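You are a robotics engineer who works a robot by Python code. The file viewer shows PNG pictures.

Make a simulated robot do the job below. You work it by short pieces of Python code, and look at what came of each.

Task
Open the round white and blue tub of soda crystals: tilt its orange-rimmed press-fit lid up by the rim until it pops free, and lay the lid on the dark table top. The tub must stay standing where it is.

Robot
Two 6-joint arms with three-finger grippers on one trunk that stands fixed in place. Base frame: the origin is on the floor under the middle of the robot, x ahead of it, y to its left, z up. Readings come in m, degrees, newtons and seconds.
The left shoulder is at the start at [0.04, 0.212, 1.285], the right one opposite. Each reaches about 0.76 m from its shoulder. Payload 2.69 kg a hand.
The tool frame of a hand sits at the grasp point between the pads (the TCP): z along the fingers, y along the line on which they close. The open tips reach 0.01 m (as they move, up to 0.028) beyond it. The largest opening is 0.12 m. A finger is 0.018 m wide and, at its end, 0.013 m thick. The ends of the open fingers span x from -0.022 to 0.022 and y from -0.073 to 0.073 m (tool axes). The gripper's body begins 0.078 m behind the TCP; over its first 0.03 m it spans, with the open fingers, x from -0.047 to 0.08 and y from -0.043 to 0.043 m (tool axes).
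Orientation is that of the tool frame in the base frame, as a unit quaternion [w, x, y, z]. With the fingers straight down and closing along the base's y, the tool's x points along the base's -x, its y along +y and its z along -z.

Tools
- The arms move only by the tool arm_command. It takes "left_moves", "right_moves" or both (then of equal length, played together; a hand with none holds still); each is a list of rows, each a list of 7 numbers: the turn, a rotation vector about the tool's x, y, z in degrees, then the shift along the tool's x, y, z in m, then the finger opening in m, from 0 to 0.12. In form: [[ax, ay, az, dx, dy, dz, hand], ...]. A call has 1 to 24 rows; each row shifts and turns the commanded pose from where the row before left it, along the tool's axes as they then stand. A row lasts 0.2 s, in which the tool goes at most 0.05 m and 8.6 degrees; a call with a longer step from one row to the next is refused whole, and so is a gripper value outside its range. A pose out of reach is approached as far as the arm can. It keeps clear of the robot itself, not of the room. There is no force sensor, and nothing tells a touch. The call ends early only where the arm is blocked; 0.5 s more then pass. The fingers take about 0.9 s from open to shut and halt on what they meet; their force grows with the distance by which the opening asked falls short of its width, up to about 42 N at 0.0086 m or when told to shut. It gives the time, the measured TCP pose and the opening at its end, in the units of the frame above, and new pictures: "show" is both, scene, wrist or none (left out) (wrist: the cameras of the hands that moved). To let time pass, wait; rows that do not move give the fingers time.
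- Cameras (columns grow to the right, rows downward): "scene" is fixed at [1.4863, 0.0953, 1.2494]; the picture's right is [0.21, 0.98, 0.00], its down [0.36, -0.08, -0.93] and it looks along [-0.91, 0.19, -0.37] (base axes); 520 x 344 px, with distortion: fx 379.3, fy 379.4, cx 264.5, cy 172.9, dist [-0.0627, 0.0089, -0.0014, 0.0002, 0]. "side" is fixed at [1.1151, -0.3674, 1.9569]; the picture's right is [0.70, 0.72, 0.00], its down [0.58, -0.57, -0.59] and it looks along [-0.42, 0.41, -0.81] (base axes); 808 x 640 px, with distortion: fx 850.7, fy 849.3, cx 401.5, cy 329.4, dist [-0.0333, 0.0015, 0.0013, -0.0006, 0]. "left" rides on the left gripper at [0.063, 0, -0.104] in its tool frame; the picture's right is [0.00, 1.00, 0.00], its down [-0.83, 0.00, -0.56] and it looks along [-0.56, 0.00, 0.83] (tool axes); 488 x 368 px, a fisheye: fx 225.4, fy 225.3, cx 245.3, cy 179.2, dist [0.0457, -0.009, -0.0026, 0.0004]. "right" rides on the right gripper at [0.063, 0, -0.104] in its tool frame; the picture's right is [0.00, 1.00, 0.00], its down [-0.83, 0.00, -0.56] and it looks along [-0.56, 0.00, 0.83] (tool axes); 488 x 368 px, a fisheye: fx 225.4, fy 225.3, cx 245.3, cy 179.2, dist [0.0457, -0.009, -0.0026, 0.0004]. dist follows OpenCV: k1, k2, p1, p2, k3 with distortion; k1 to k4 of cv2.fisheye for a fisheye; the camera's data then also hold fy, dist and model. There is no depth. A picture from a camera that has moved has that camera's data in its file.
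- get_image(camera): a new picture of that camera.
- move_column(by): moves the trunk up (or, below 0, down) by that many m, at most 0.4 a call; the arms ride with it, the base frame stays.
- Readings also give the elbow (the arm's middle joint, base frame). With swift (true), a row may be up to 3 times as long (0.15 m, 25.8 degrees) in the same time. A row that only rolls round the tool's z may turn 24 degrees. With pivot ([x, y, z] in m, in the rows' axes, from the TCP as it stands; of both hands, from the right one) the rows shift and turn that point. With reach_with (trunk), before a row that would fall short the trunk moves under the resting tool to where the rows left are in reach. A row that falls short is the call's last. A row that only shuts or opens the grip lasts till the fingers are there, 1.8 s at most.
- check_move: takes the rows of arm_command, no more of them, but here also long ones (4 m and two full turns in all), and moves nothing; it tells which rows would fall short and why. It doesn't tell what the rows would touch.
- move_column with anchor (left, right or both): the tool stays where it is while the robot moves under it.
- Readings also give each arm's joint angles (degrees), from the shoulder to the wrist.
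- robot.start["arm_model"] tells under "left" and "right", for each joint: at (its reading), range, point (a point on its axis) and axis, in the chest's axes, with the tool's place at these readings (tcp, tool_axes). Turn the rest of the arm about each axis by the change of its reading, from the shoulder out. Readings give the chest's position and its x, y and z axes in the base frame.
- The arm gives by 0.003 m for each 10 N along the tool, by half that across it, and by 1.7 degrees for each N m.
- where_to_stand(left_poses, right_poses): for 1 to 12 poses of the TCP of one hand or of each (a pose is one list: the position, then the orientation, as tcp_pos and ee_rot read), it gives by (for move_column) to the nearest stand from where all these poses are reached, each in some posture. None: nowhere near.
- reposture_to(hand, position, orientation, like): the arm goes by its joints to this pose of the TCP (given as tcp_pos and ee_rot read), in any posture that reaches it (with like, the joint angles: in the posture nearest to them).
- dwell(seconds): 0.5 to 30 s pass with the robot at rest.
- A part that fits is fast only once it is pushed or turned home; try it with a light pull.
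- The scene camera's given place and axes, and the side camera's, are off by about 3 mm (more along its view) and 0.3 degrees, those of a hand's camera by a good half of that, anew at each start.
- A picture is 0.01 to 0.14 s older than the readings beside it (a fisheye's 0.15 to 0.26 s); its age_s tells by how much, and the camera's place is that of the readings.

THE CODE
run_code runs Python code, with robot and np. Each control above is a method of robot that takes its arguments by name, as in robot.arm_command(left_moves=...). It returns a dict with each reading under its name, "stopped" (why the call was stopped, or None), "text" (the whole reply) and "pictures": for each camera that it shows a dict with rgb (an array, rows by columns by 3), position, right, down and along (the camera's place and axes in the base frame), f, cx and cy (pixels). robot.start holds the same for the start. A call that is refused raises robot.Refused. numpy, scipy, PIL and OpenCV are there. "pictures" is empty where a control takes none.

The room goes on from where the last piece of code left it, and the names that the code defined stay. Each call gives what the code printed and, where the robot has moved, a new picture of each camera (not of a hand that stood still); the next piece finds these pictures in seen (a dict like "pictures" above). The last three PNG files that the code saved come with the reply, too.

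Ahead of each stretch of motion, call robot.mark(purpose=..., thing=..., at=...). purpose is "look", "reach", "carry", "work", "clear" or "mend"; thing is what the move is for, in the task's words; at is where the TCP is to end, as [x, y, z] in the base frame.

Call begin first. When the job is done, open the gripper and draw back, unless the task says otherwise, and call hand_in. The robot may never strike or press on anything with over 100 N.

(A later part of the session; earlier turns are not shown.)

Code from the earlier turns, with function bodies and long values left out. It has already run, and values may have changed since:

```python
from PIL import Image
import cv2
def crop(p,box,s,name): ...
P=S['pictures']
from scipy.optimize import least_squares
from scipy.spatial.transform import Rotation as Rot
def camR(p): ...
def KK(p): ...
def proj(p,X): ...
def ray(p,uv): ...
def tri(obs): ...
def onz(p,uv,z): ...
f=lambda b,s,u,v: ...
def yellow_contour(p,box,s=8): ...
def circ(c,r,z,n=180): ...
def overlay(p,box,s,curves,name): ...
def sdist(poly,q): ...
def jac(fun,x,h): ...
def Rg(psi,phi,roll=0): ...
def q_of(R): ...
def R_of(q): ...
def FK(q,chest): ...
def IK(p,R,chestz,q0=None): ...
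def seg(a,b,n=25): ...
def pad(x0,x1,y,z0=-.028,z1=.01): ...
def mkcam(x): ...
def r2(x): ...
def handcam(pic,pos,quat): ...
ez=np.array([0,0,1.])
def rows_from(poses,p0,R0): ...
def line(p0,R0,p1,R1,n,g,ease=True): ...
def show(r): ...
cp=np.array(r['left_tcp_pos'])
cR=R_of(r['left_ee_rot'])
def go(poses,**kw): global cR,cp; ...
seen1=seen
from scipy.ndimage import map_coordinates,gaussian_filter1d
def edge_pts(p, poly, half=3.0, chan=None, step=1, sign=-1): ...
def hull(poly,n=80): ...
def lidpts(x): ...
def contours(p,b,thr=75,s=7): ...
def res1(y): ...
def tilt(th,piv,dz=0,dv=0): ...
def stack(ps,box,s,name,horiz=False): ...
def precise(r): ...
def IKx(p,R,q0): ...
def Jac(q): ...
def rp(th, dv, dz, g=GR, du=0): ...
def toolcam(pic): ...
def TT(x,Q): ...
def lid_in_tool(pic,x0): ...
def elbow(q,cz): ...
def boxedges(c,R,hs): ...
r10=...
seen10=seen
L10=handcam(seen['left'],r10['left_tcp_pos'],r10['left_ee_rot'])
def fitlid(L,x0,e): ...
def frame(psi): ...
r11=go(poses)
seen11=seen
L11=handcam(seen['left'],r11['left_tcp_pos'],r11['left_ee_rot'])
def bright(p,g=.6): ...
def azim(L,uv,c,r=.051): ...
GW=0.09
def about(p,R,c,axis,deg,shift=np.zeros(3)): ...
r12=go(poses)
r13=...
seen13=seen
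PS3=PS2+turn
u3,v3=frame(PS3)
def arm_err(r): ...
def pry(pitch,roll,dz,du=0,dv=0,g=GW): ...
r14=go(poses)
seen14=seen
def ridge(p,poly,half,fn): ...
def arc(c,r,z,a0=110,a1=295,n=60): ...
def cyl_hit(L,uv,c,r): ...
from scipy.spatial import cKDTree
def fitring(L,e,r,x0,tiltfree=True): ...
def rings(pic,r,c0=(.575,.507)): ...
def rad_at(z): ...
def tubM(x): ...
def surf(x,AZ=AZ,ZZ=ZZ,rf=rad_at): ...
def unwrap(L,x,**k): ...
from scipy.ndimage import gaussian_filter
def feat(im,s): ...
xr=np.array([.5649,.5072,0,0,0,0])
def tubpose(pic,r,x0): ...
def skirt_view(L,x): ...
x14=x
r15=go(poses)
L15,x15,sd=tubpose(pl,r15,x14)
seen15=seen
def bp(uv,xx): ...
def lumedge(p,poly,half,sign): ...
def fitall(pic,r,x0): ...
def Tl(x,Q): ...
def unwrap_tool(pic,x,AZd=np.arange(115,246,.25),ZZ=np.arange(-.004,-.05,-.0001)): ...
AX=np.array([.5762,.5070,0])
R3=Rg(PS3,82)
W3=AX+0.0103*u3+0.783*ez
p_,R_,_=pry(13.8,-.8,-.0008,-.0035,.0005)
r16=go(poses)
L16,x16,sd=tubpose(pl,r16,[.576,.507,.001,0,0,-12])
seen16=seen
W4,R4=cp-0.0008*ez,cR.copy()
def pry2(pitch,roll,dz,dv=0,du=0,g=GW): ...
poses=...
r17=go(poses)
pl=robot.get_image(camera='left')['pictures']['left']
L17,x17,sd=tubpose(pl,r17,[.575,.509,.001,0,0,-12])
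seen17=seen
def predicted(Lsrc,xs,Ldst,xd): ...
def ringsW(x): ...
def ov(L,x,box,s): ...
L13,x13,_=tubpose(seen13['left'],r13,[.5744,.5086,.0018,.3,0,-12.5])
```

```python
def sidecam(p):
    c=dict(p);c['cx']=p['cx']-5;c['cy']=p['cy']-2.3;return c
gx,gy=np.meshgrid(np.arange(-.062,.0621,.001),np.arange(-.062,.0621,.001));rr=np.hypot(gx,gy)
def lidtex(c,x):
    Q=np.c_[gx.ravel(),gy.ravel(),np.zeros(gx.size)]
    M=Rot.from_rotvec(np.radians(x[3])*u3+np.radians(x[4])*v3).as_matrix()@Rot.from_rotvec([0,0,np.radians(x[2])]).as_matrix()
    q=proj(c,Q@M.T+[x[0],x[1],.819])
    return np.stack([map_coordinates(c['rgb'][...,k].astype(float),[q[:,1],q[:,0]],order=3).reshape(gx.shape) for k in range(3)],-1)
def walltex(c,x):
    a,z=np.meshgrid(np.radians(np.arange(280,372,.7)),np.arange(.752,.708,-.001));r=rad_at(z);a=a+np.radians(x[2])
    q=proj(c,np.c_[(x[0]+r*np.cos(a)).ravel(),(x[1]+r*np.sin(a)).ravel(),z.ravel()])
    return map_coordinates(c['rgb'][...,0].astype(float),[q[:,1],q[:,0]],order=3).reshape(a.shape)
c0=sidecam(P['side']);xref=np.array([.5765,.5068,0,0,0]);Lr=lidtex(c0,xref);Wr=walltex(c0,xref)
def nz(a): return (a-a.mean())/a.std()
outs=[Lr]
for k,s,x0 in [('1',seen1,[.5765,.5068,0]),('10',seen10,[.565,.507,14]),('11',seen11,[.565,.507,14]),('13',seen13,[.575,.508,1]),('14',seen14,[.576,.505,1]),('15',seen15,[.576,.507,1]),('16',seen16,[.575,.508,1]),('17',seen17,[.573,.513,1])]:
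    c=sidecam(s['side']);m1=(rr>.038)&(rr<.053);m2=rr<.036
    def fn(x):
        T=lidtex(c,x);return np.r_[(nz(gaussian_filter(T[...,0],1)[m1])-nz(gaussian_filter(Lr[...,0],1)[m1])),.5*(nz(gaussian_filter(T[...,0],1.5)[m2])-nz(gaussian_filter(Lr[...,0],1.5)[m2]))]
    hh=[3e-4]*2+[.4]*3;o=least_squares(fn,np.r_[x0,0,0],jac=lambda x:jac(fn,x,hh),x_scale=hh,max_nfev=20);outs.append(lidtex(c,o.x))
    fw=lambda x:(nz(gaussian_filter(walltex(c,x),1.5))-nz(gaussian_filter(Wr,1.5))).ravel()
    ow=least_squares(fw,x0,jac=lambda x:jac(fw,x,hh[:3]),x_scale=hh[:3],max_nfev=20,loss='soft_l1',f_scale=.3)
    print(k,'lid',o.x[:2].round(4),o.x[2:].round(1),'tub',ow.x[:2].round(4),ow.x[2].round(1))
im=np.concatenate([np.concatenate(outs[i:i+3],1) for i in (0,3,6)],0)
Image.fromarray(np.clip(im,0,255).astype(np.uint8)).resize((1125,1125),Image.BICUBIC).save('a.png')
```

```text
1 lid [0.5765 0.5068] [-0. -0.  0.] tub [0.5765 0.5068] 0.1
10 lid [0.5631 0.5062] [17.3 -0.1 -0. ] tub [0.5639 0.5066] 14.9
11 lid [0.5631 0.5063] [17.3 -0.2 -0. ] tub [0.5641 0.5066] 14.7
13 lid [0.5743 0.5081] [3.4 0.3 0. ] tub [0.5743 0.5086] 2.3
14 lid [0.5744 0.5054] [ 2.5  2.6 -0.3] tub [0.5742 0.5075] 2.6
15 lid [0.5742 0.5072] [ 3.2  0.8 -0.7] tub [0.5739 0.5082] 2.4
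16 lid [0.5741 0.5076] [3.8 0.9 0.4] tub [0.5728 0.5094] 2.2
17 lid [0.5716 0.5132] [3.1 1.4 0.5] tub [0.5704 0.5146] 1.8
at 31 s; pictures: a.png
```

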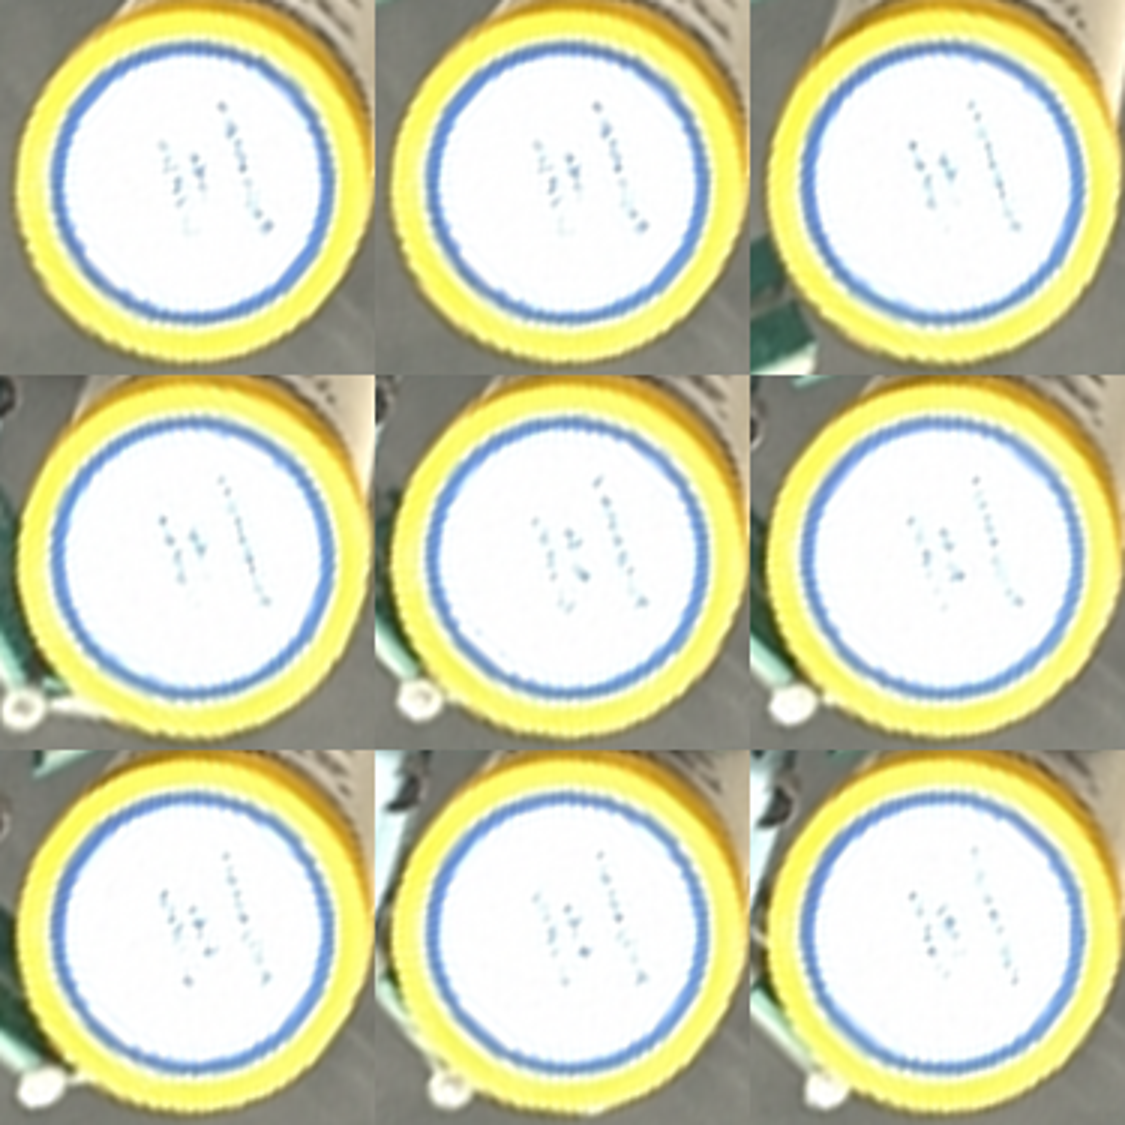

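```python
poses=[pry2(*a) for a in [(8.2,3.7,-.0098,.0138,-.0003),(8.6,4.2,-.0112,.0152,-.0006),(10,4.4,-.0118,.0163,-.001),(11.7,4.4,-.012,.017,-.0015),(13.4,4.3,-.012,.0175,-.002),(14.5,4.3,-.012,.018,-.0023)]]
robot.mark(purpose='work',thing='lid, levered up by its rim',at=[float(a) for a in poses[-1][0]])
r18=go(poses);arm_err(r18)
pl=robot.get_image(camera='left')['pictures']['left']
L18,x18,sd=tubpose(pl,r18,x17);print(x18.round(4),sd)
overlay(bright(L18),(70,110,420,310),4,ringsW(x18),'a.png')
crop(bright(pl,.7),(315,180,395,280),10,'b.png')
stack([seen17['scene'],r18['pictures']['scene']],(295,160,375,240),10,'c.png',True)
```

```text
None 33.1 [0.5723 0.5179 0.7805] [0.551, -0.154, 0.812, 0.118] 0.1056 [21.2, 37.3, 0.0, 75.9, 11.1, -34.3, 24.2] [-0.0023, -0.0033, 1.0478]
err mm [-1.2 -6.4  9.9] deg [-3.04 -1.07 -0.02]
arm [ 0.6 -4.3  7.7] [-3.18 -0.95  0.03] world [-2.1 -6.1  9.6] [-0.001, -0.0032, 1.0]
[ 5.69300e-01  5.15900e-01  4.00000e-04 -2.88500e-01  7.70200e-01
 -1.23093e+01] 0.1734154544750841
at 33 s; pictures: scene, left, side, a.png, b.png, c.png
```

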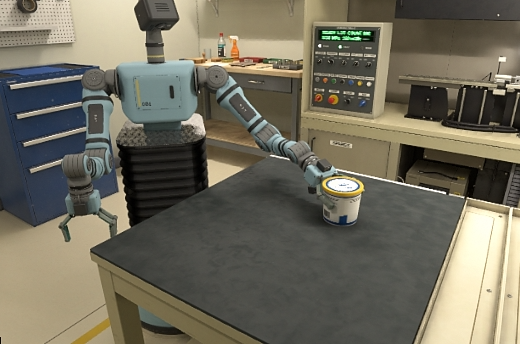

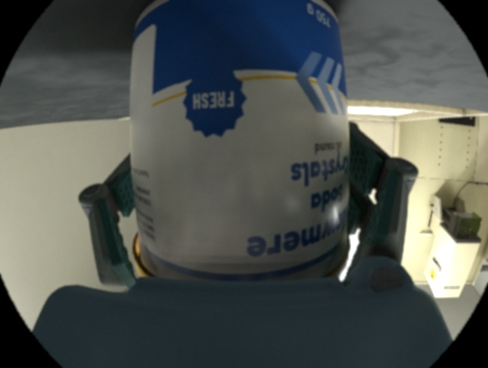

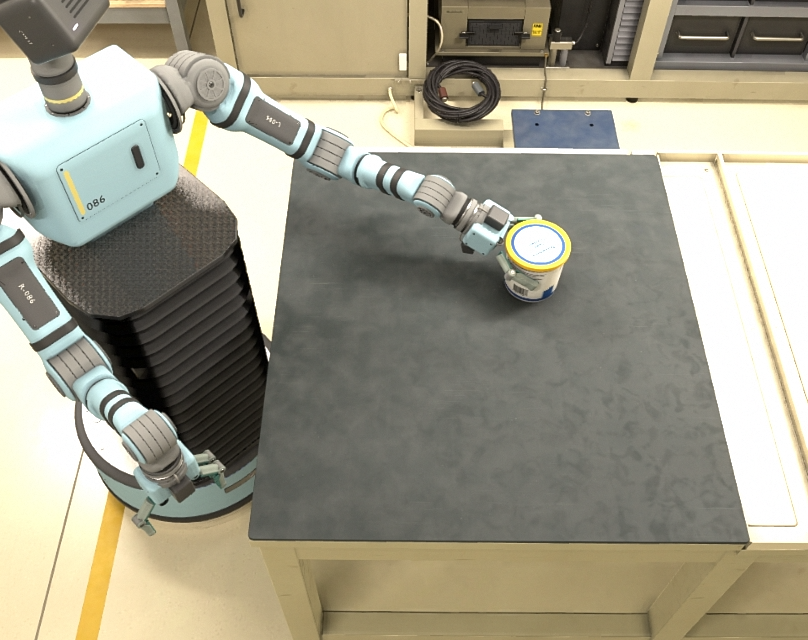

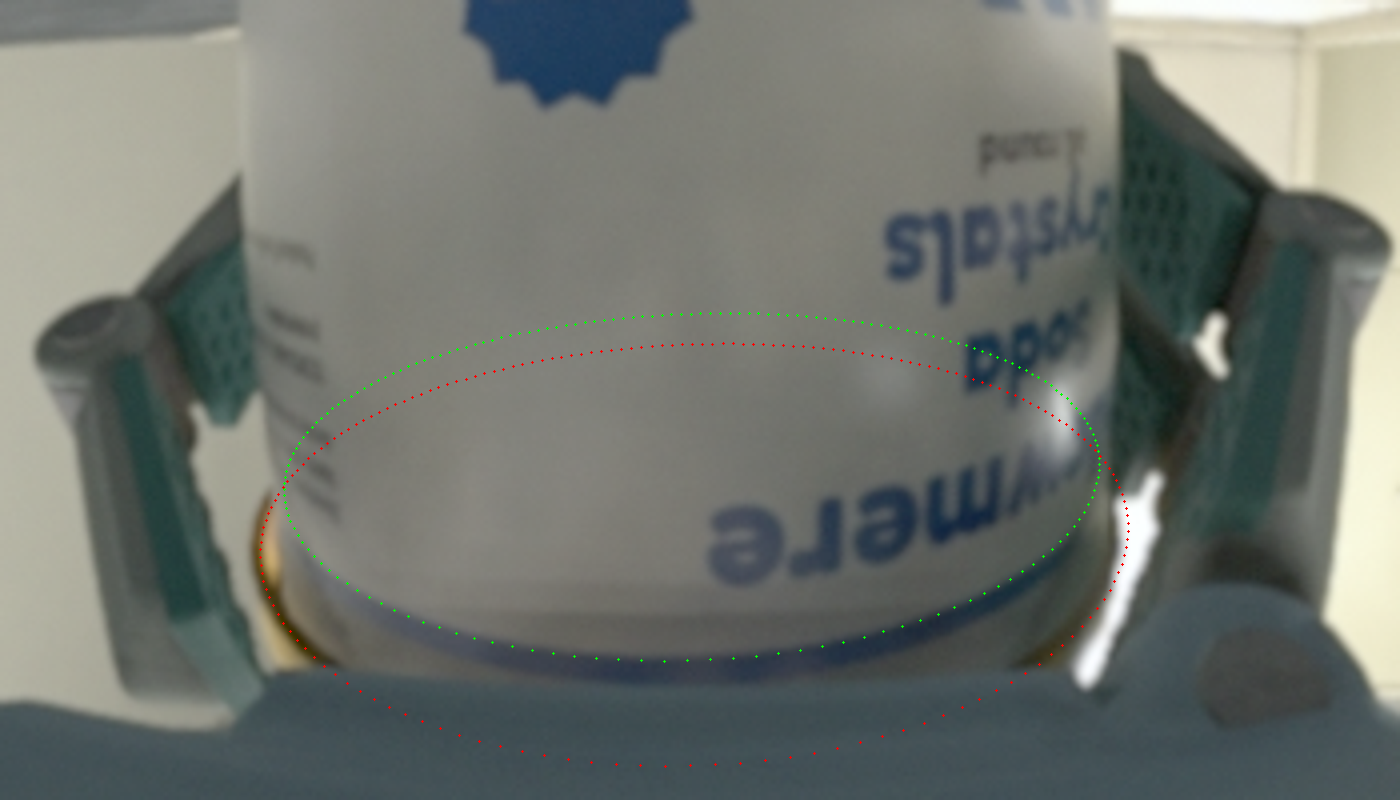

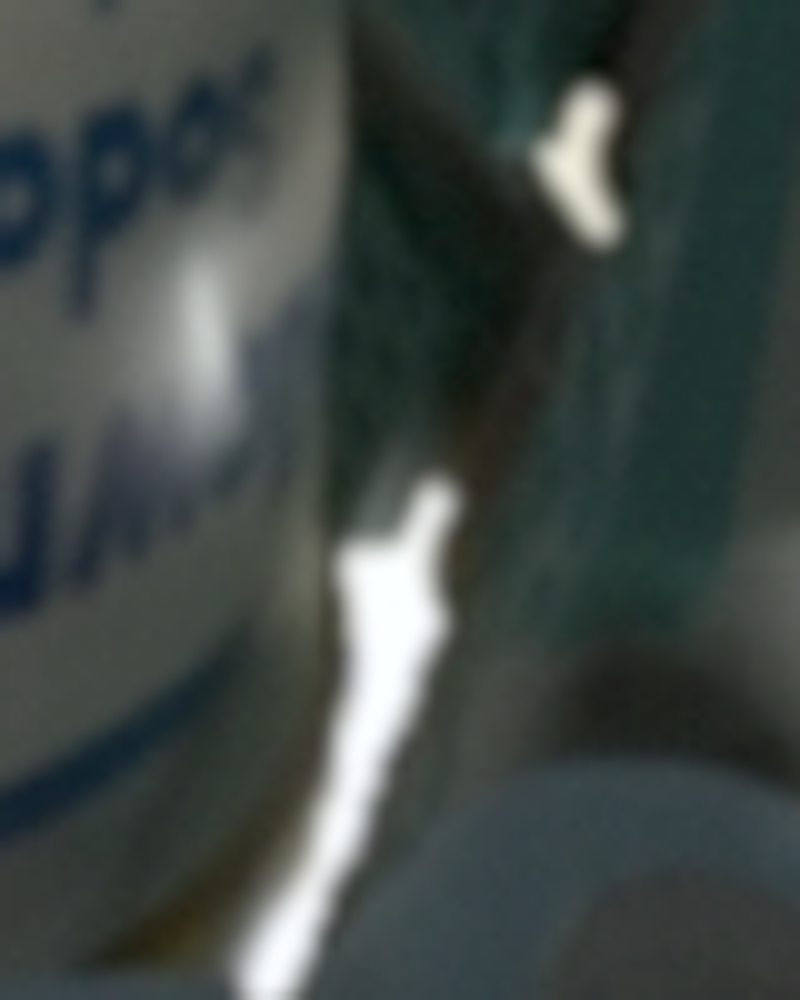

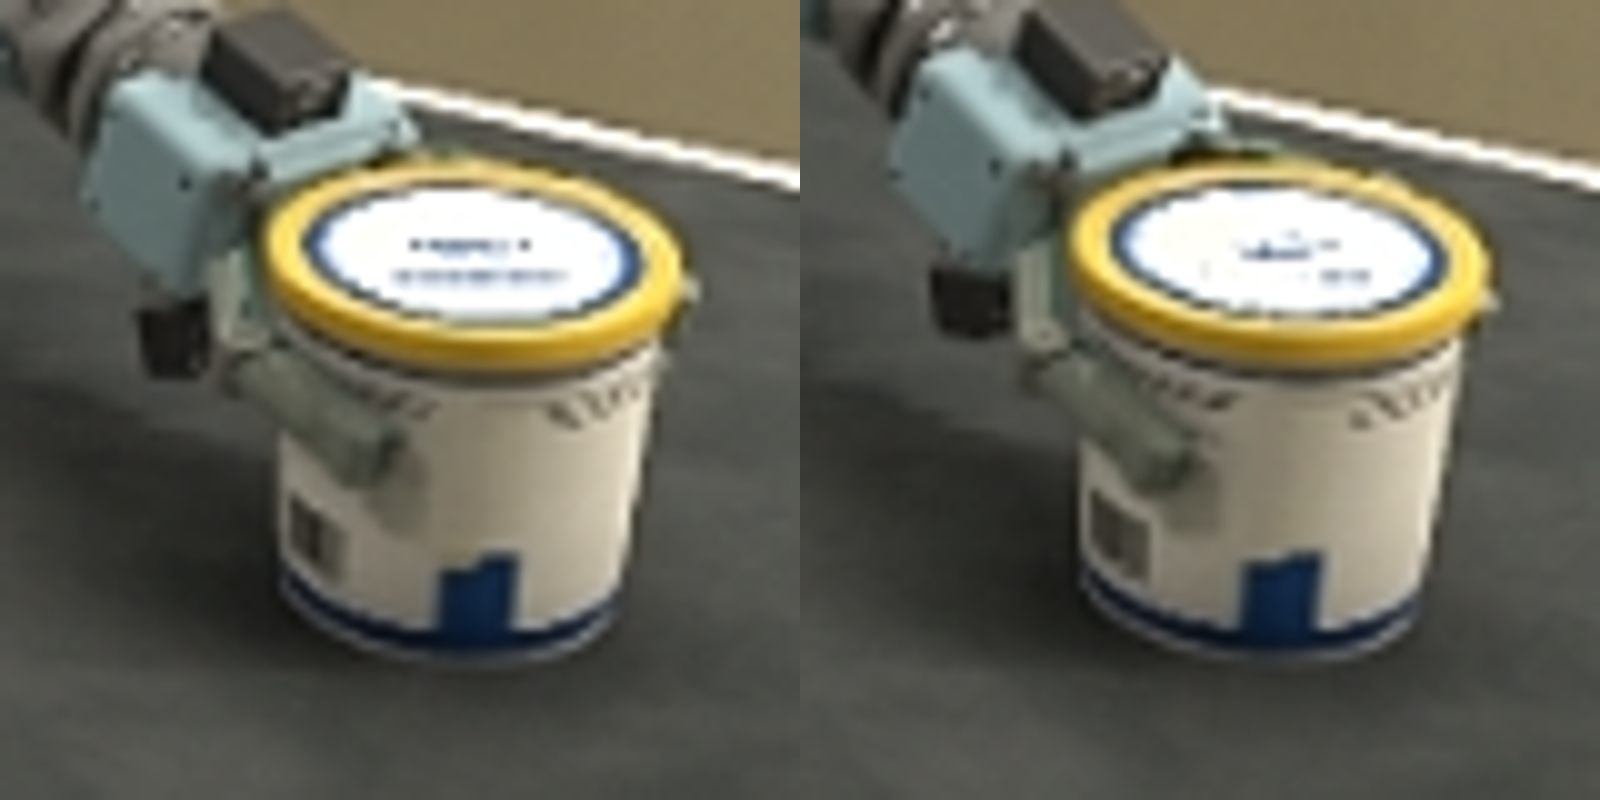

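```python
seen18=seen
for k,r,x in(('13',r13,x13),('14',r14,x14),('15',r15,x15),('16',r16,x16),('17',r17,x17),('18',r18,x18)):
    tp_=np.array(r['left_tcp_pos']);R_=R_of(r['left_ee_rot']);M=tubM(x);c=np.array([x[0],x[1],.79+x[2]])
    o=[]
    for q in ([-.022,.0546,-.0289],[-.022,.0546,-.02],[-.022,.0546,-.012],[.022,.0546,-.012],[-.009,-.0546,-.012]):
        w=(tp_+R_@np.array(q)-c)@M;o.append((round(np.hypot(w[0],w[1])*1000,1),round((w[2]+.79)*1000,1)))
    print(k,[(float(a),float(b)) for a,b in o])
def ov2(L,x,box,s):
    overlay(bright(L,.5),box,s,ringsW(x),'t.png');return np.array(Image.open('t.png'))
A_=np.concatenate([ov2(L,x,(285,195,365,290),8) for L,x in((L17,x17),(L18,x18))],1)
B_=np.concatenate([ov2(L,x,(122,195,202,290),8) for L,x in((L17,x17),(L18,x18))],1)
Image.fromarray(A_).save('a.png');Image.fromarray(B_).save('b.png')
stack([seen17['side'],seen18['side']],(490,205,590,315),8,'c.png',True)
```

```text
13 [(62.0, 811.1), (58.5, 809.7), (56.4, 808.4), (57.7, 765.0), (55.7, 796.9)]
14 [(61.3, 814.3), (57.9, 811.8), (55.9, 809.5), (58.7, 767.4), (56.7, 799.7)]
15 [(61.5, 815.8), (58.2, 812.6), (56.1, 809.7), (61.0, 768.7), (57.1, 799.3)]
16 [(55.8, 810.2), (54.0, 808.9), (53.6, 807.9), (53.4, 764.3), (55.7, 796.0)]
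17 [(57.1, 811.2), (55.4, 809.0), (54.9, 807.1), (55.5, 764.4), (54.4, 795.2)]
18 [(56.7, 812.3), (55.1, 809.2), (54.7, 806.4), (57.8, 765.2), (54.4, 791.3)]
at 33 s; pictures: a.png, b.png, c.png
```

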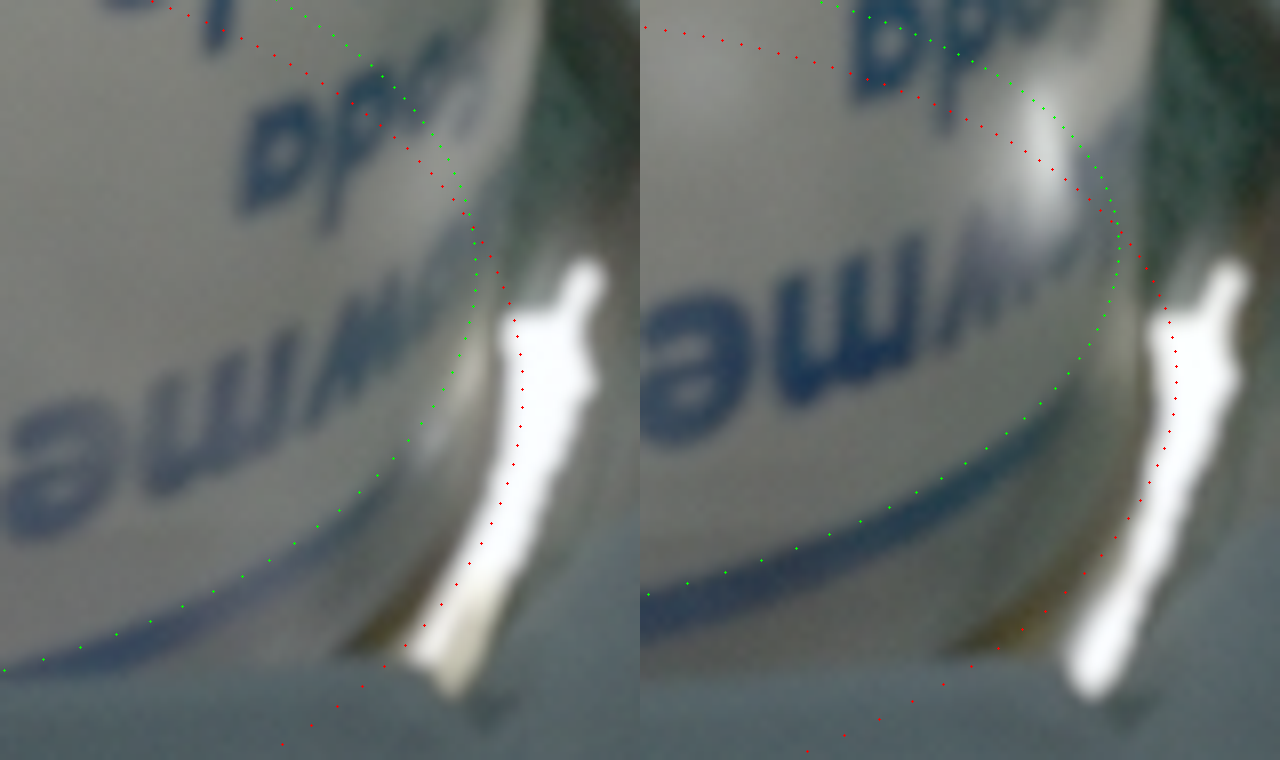

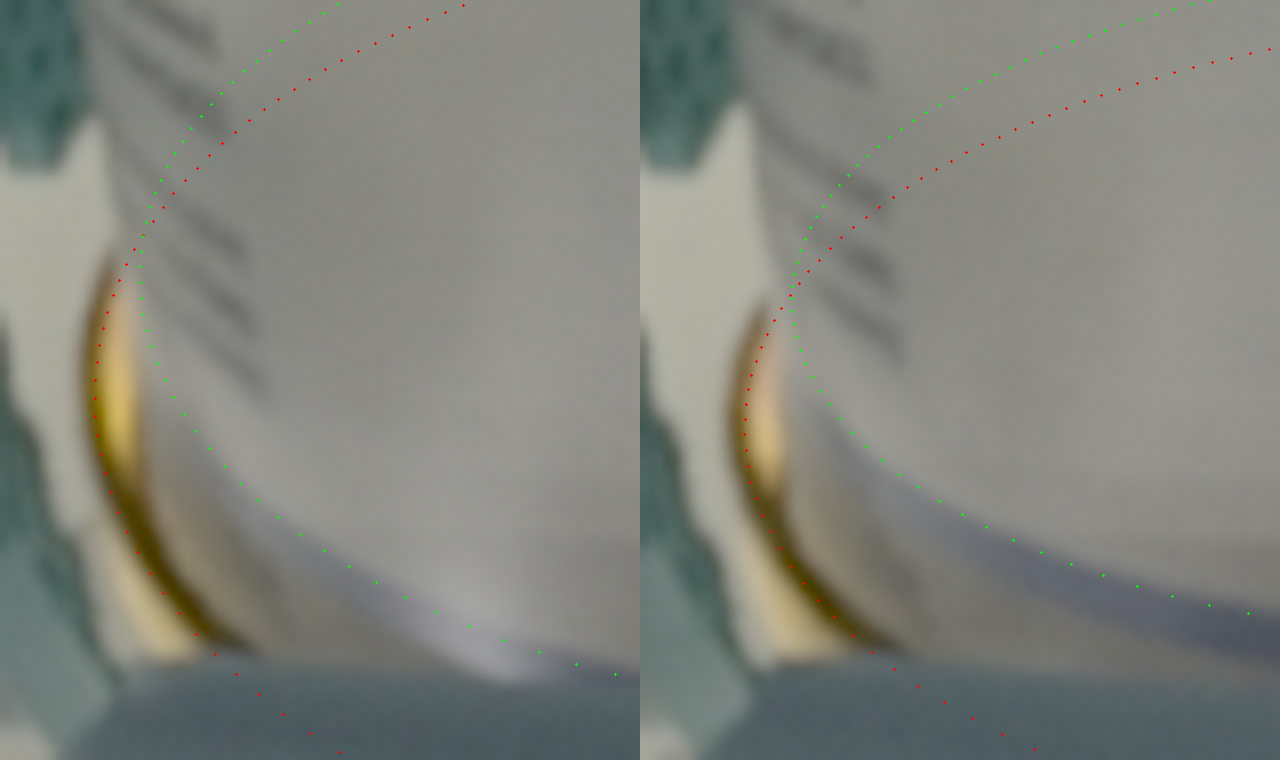

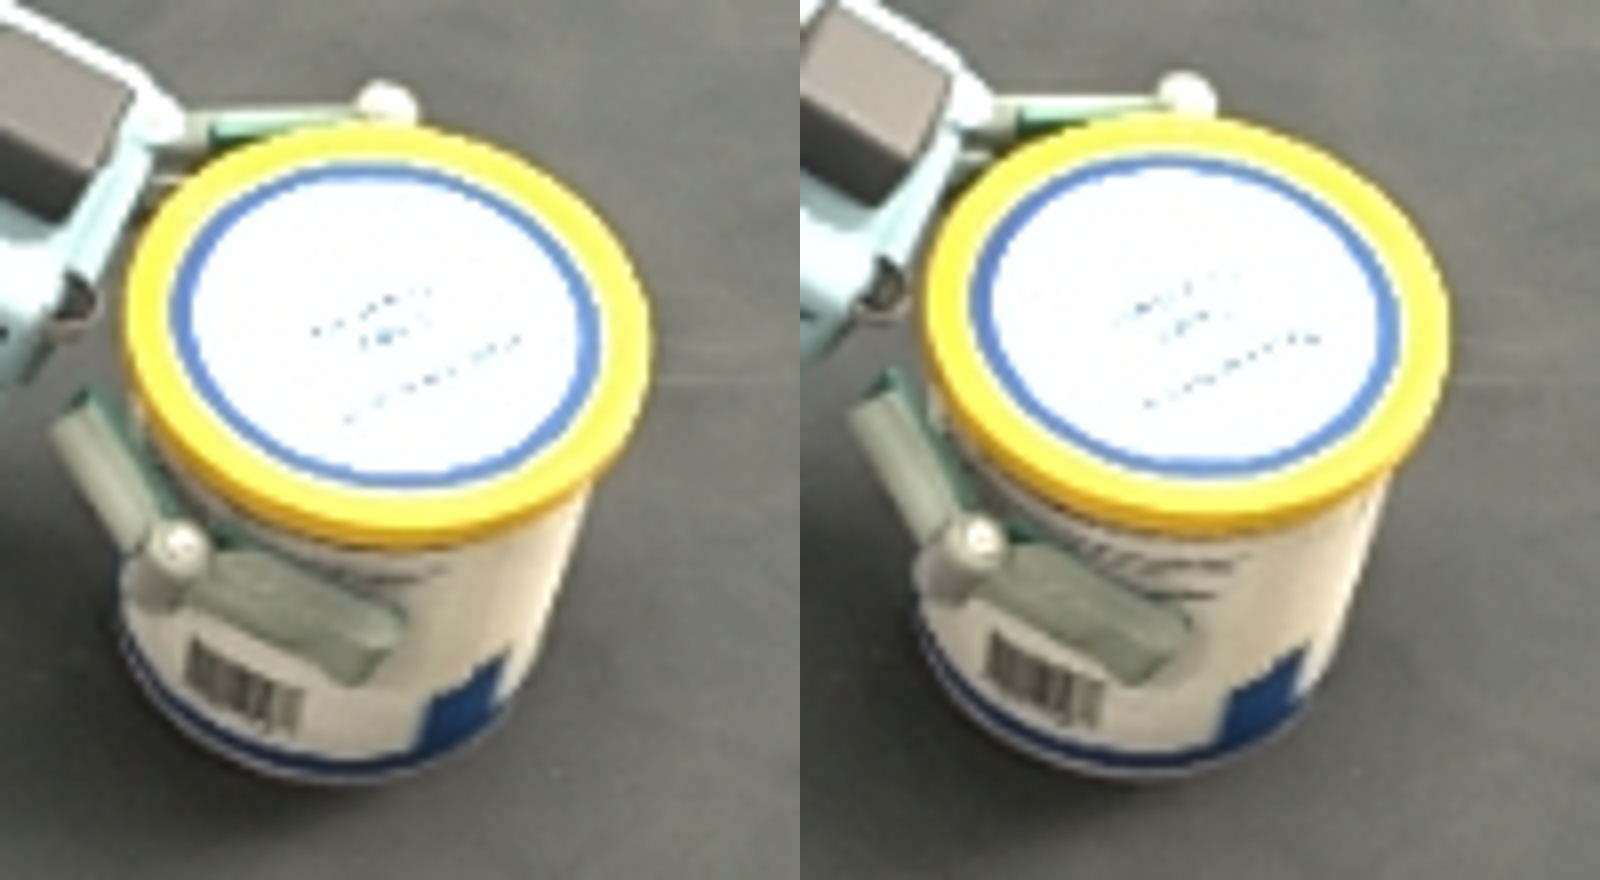

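```python
poses=[pry2(*a) for a in [(15.5,4.1,-.0108,.0175,-.0025),(17.3,4.0,-.0102,.0172,-.003),(19.5,3.9,-.010,.0172,-.0035),(21.7,3.9,-.010,.0175,-.004),(23.5,3.9,-.010,.0178,-.0045)]]
robot.mark(purpose='work',thing='lid, levered up by its rim',at=[float(a) for a in poses[-1][0]])
r19=go(poses);arm_err(r19)
pl=robot.get_image(camera='left')['pictures']['left']
L19,x19,sd=tubpose(pl,r19,x18);print(x19.round(4),sd)
def corner(r,x):
    tp_=np.array(r['left_tcp_pos']);R_=R_of(r['left_ee_rot']);M=tubM(x);c=np.array([x[0],x[1],.79+x[2]]);o=[]
    for q in ([-.022,.0546,-.0289],[-.022,.0546,-.02],[-.022,.0546,-.012],[.022,.0546,-.012],[-.009,-.0546,-.012]):
        w=(tp_+R_@np.array(q)-c)@M;o.append((float(round(np.hypot(w[0],w[1])*1000,1)),float(round((w[2]+.79)*1000,1))))
    print(o)
corner(r19,x19)
overlay(bright(L19),(70,110,420,310),4,ringsW(x19),'a.png')
crop(bright(pl,.7),(315,180,395,280),10,'b.png')
stack([seen18['scene'],r19['pictures']['scene']],(295,160,375,240),10,'c.png',True)
```

```text
None 34.6 [0.5664 0.5169 0.7791] [0.491, -0.161, 0.85, 0.108] 0.1056 [24.2, 38.5, 0.0, 77.4, 17.6, -46.4, 18.9] [-0.0012, -0.0024, 1.0478]
err mm [-0.3 -4.9  9. ] deg [-2.44 -1.81 -0.09]
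arm [ 1.3 -3.4  7.2] [-2.51 -1.6   0.04] world [-0.3 -4.6  8.4] [-0.0008, -0.0022, 1.0]
[ 5.67800e-01  5.16600e-01 -8.00000e-04  1.55700e-01  2.12640e+00
 -1.26603e+01] 0.16362036032869315
[(57.0, 814.0), (55.3, 809.9), (54.8, 806.2), (59.7, 767.2), (54.6, 792.2)]
at 35 s; pictures: scene, left, side, a.png, b.png, c.png
```

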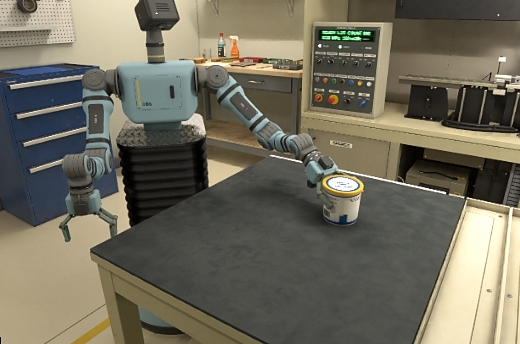

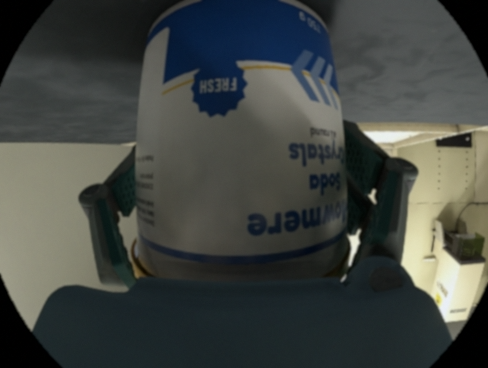

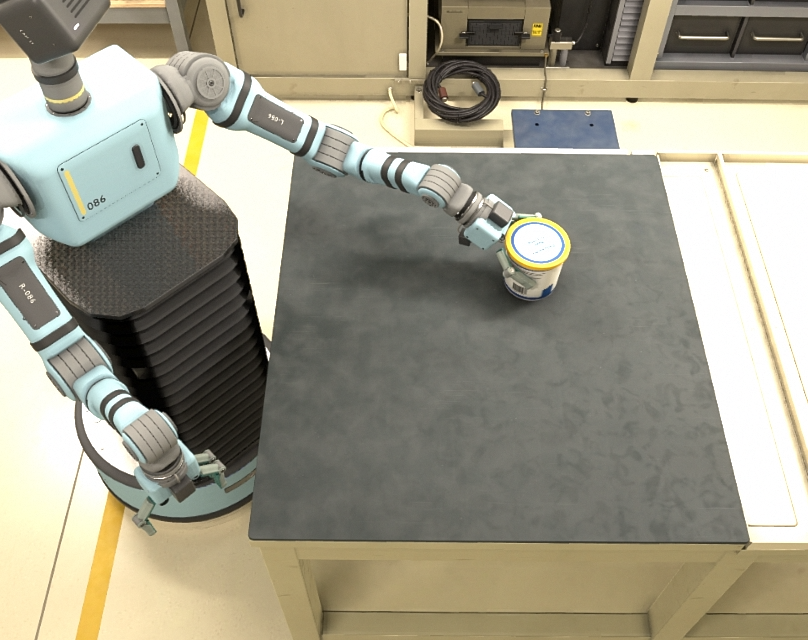

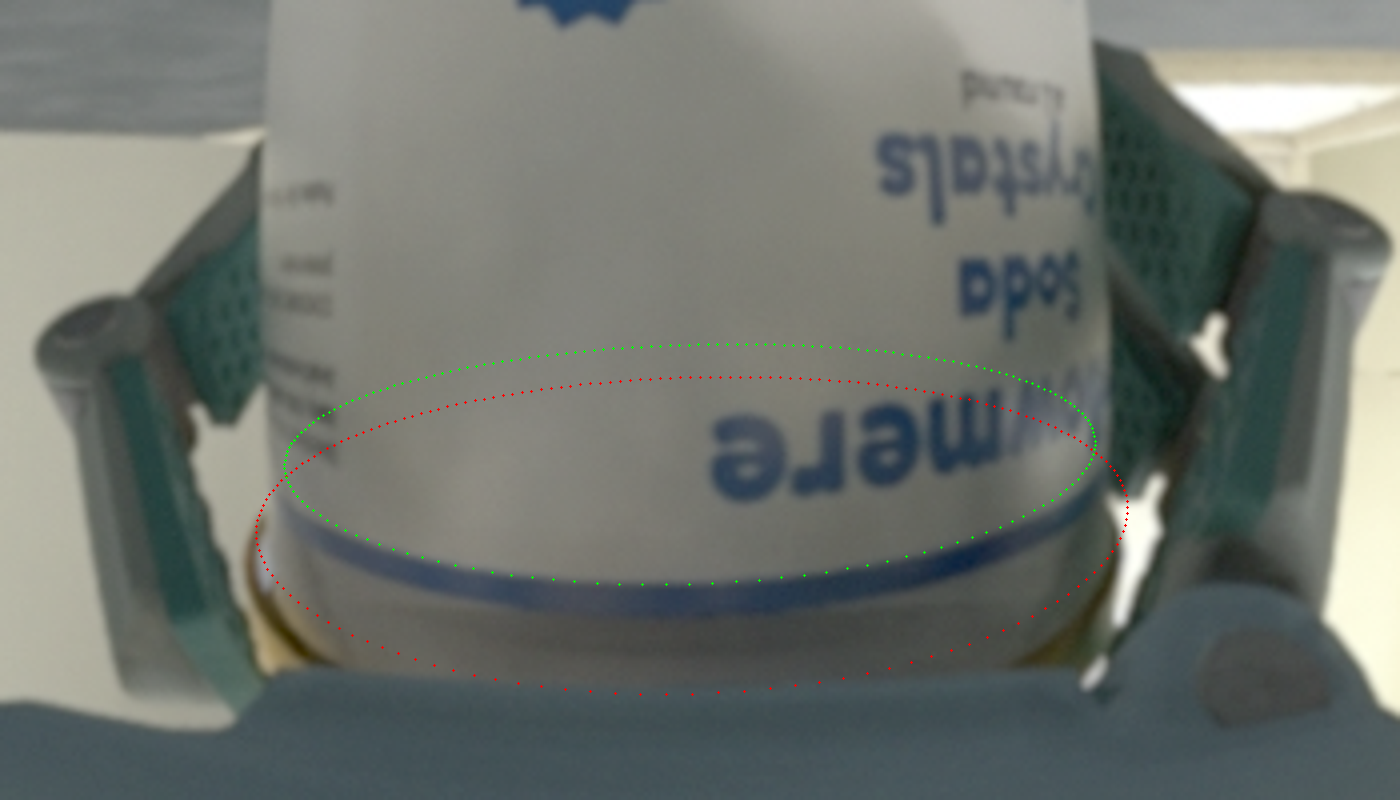

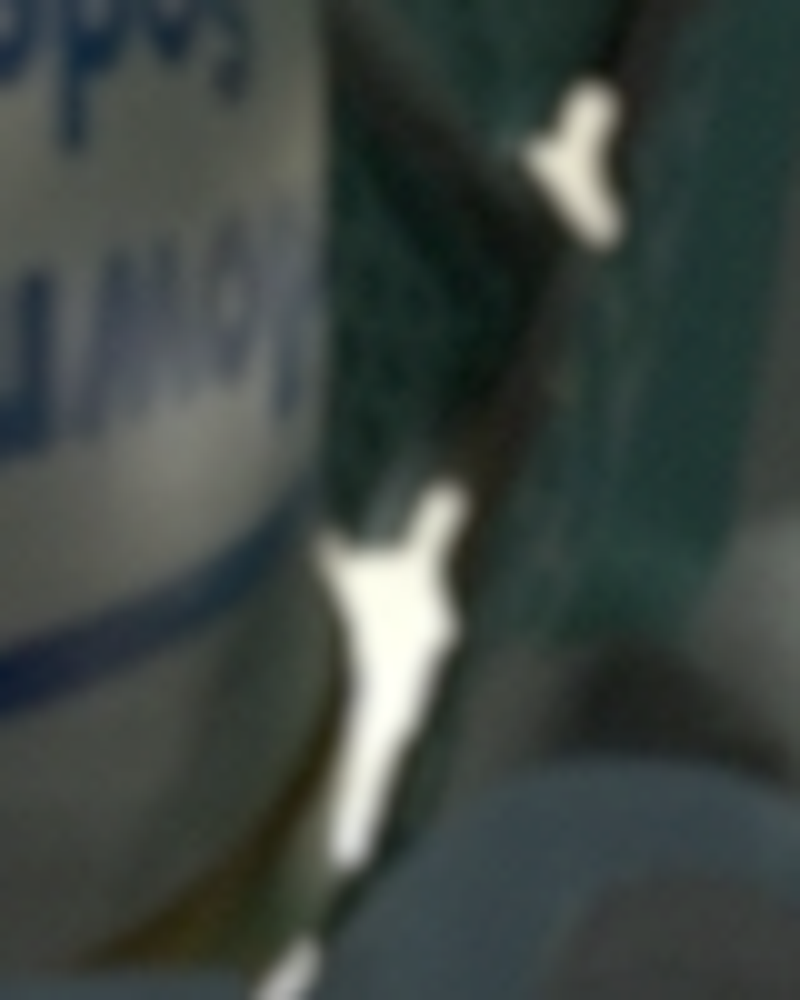

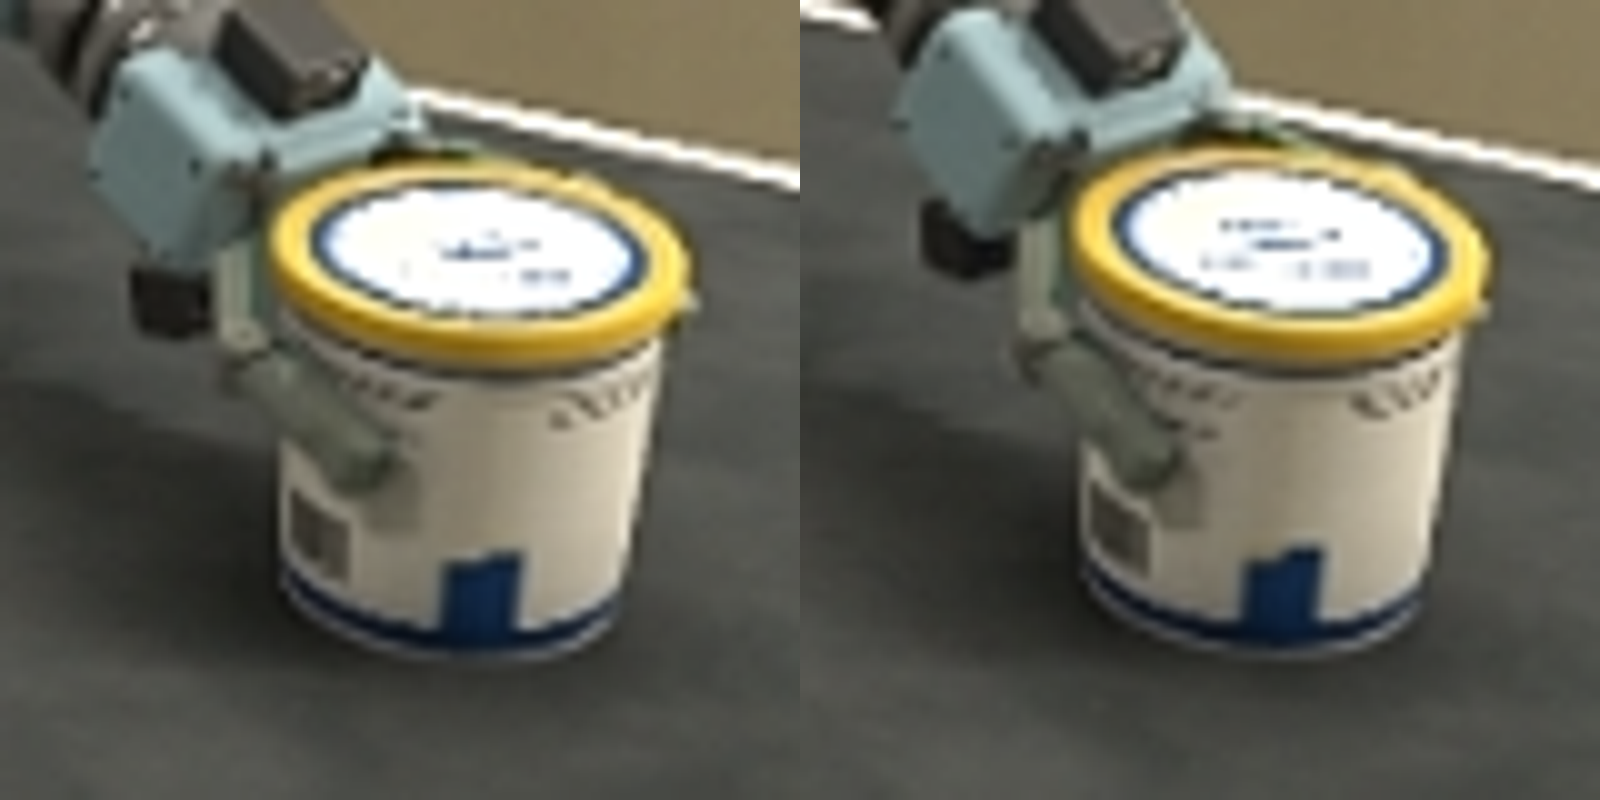

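```python
seen19=seen
L14=handcam(seen14['left'],r14['left_tcp_pos'],r14['left_ee_rot'])
_,x10,_=tubpose(seen10['left'],r10,[.5649,.5072,0,0,0,0]);print(x10.round(4))
V=[('10',L10,x10,r10),('11',L11,xr,r11),('13',L13,x13,r13),('14',L14,x14,r14),('15',L15,x15,r15),('16',L16,x16,r16),('17',L17,x17,r17),('18',L18,x18,r18),('19',L19,x19,r19)]
AZ2=np.radians(np.arange(150,280,.4));ZZ2=np.arange(.812,.706,-.00035)
def U2(L,x):
    X,sh=surf(x,AZ2,ZZ2);q=proj(L,X);ok=((q[:,1]>2)&(q[:,1]<274)).reshape(sh)
    g=np.log(map_coordinates(L['rgb'][...,0].astype(float),[q[:,1],q[:,0]],order=3).reshape(sh).clip(0)+10)
    return gaussian_filter(g,1.2).astype(np.float32),ok
Us=[U2(L,x) for _,L,x,_ in V];g0,ok0=Us[3]
cs=cv2.goodFeaturesToTrack(g0,70,.02,12,mask=cv2.erode(ok0.astype(np.uint8),np.ones((37,37)),borderValue=0),blockSize=11)[:,0].astype(int)
def sp(x,j,i):
    a=AZ2[0]+j*np.radians(.4);z=ZZ2[0]-i*.00035;r=rad_at(z);q=np.array([r*np.cos(a),r*np.sin(a),z-.79]);return q,q@tubM(x).T+[x[0],x[1],.79+x[2]]
OB=[];Q0=[]
for n,(j,i) in enumerate(cs):
    Q0.append(sp(xr,j,i)[0]);T=g0[i-10:i+11,j-10:j+11]
    for k,(g,ok) in enumerate(Us):
        if not ok[i-12:i+13,j-12:j+13].all(): continue
        m=cv2.matchTemplate(g[i-18:i+19,j-18:j+19],T,cv2.TM_CCOEFF_NORMED);a,b_=np.unravel_index(m.argmax(),m.shape)
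        if m.max()<.85 or not(0<a<16 and 0<b_<16): continue
        da=.5*(m[a-1,b_]-m[a+1,b_])/(m[a-1,b_]-2*m[a,b_]+m[a+1,b_]);db=.5*(m[a,b_-1]-m[a,b_+1])/(m[a,b_-1]-2*m[a,b_]+m[a,b_+1])
        OB.append((k,n,proj(V[k][1],sp(V[k][2],j+b_+db-8,i+a+da-8)[1])[0]))
Q0=np.array(Q0);print(len(cs),np.bincount([o[0] for o in OB]))
def Wx(x,Q): return Q@tubM(x).T+[x[0],x[1],.79+x[2]]
EB=[];ES=[]
for nm,L,x,r in V:
    a0,a1=(152,262)
    eb=ridge(L,proj(L,Wx(x,arc([0,0],.0533,.8056-.79,a0+12-(0 if nm in('10','11') else 0),a1+12))),5,lambda im:(im[...,2]-im[...,0])/(im.sum(2)+20))
    es=ridge(L,proj(L,Wx(x,arc([0,0],.0571,.8123-.79,162,280))),5,lambda im:-np.log(im[...,2]+10)) if nm!='10' else np.zeros((0,2))
    EB.append(eb.reshape(-1,2));ES.append(es.reshape(-1,2))
def dist2(poly,q):
    if len(q)==0: return np.zeros(0)
    _,i=cKDTree(poly).query(q);t=poly[(i+1)%len(poly)]-poly[i-1];t/=np.linalg.norm(t,axis=1)[:,None];d=q-poly[i];return d[:,0]*t[:,1]-d[:,1]*t[:,0]
nV=len(V);kk=np.array([o[0] for o in OB]);nn=np.array([o[1] for o in OB]);uvs=np.array([o[2] for o in OB])
az_=np.arctan2(Q0[:,1],Q0[:,0])
def unpack(w):
    X=w[:6*nV].reshape(nV,6)*[.001,.001,.001,1,1,1];g=w[6*nV:6*nV+4]*.001;F=w[6*nV+4:].reshape(-1,2)
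    return X,g,F
def ba(w):
    X,g,F=unpack(w);z=Q0[:,2]+F[:,1]*.001;rf=lambda z:g[0]+(z-.0156)*g[1]/.1
    a=az_+F[:,0]*.02;Q=np.c_[rf(z)*np.cos(a),rf(z)*np.sin(a),z];out=[]
    for k,(nm,L,_,_) in enumerate(V):
        out.append((proj(L,Wx(X[k],Q[nn[kk==k]]))-uvs[kk==k]).ravel())
        out.append(.6*dist2(proj(L,Wx(X[k],circ([0,0],g[0],.0156,360))),EB[k]))
        out.append(.6*dist2(proj(L,Wx(X[k],circ([0,0],.0571,g[2],360))),ES[k]))
    out.append(X[1,5:]*5);out.append((g[:1]-.0535)/.0003);out.append(F.ravel()*.02);out.append(g[3:]*1000)
    return np.concatenate(out)
w0=np.r_[np.concatenate([x/[.001,.001,.001,1,1,1] for _,_,x,_ in V]),53.4,4,22.3,0,np.zeros(2*len(cs))]
o=least_squares(ba,w0,loss='cauchy',f_scale=.4,diff_step=None,max_nfev=25,jac=lambda w:jac(ba,w,np.full(len(w),.02)))
XB,gB,_=unpack(o.x);print(gB.round(4),np.median(abs(o.fun)))
for (nm,L,_,r),x in zip(V,XB): print(nm,(x*[1000,1000,1000,1,1,1]).round(1),end=' ');corner(r,x)
def ringsB(x): return [Wx(x,circ([0,0],.0578,gB[2])),Wx(x,circ([0,0],gB[0],.0156))]
ims=[]
for k in (4,6,7,8):
    overlay(bright(V[k][1]),(110,190,380,290),5,ringsB(XB[k]),'t.png');ims.append(np.array(Image.open('t.png')))
Image.fromarray(np.concatenate(ims[:2],0)).save('a.png');Image.fromarray(np.concatenate(ims[2:],0)).save('b.png')
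```

```text
[ 0.5664  0.5083 -0.0031 -0.4482  0.633   0.5348]
43 [34 28 30 43 38 25 37 32 31]
[ 0.0537  0.0044  0.0223 -0.    ] 0.1170158693147414
10 [ 5.652e+02  5.077e+02 -2.500e+00 -1.000e-01  5.000e-01  1.000e-01] [(81.2, 848.8), (75.8, 843.3), (71.2, 838.4), (92.1, 803.6), (82.1, 828.3)]
11 [ 5.644e+02  5.075e+02 -5.000e-01 -0.000e+00  1.000e-01  0.000e+00] [(60.1, 810.0), (56.4, 808.6), (54.1, 807.4), (56.1, 763.9), (58.1, 794.3)]
13 [ 5.741e+02  5.088e+02  1.200e+00  4.000e-01  1.000e-01 -1.280e+01] [(61.6, 811.7), (58.1, 810.3), (56.0, 809.0), (57.3, 765.6), (56.0, 797.6)]
14 [ 5.766e+02  5.062e+02  1.700e+00  2.000e+00 -3.000e-01 -1.320e+01] [(61.3, 814.3), (58.0, 811.7), (56.1, 809.4), (58.5, 767.3), (56.1, 800.4)]
15 [ 5.750e+02  5.068e+02 -3.000e-01  3.000e-01  1.000e+00 -1.290e+01] [(61.5, 815.6), (58.4, 812.3), (56.4, 809.4), (60.8, 768.5), (56.4, 799.9)]
16 [ 5.745e+02  5.079e+02  1.900e+00  2.000e-01  1.000e-01 -1.290e+01] [(55.5, 810.6), (53.7, 809.4), (53.4, 808.3), (53.1, 764.7), (56.0, 796.4)]
17 [572.4 513.4   0.7   1.3   1.2 -13.6] [(57.2, 811.5), (55.4, 809.3), (55.0, 807.4), (55.3, 764.7), (54.4, 796.3)]
18 [ 5.689e+02  5.155e+02  0.000e+00  1.000e-01  7.000e-01 -1.310e+01] [(56.9, 812.4), (55.3, 809.3), (55.0, 806.4), (57.8, 765.3), (54.1, 792.0)]
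19 [ 5.663e+02  5.160e+02  4.000e-01  5.000e-01  3.000e-01 -1.310e+01] [(56.5, 812.9), (55.2, 808.5), (54.9, 804.6), (59.2, 766.3), (54.4, 791.5)]
at 35 s; pictures: t.png, a.png, b.png
```

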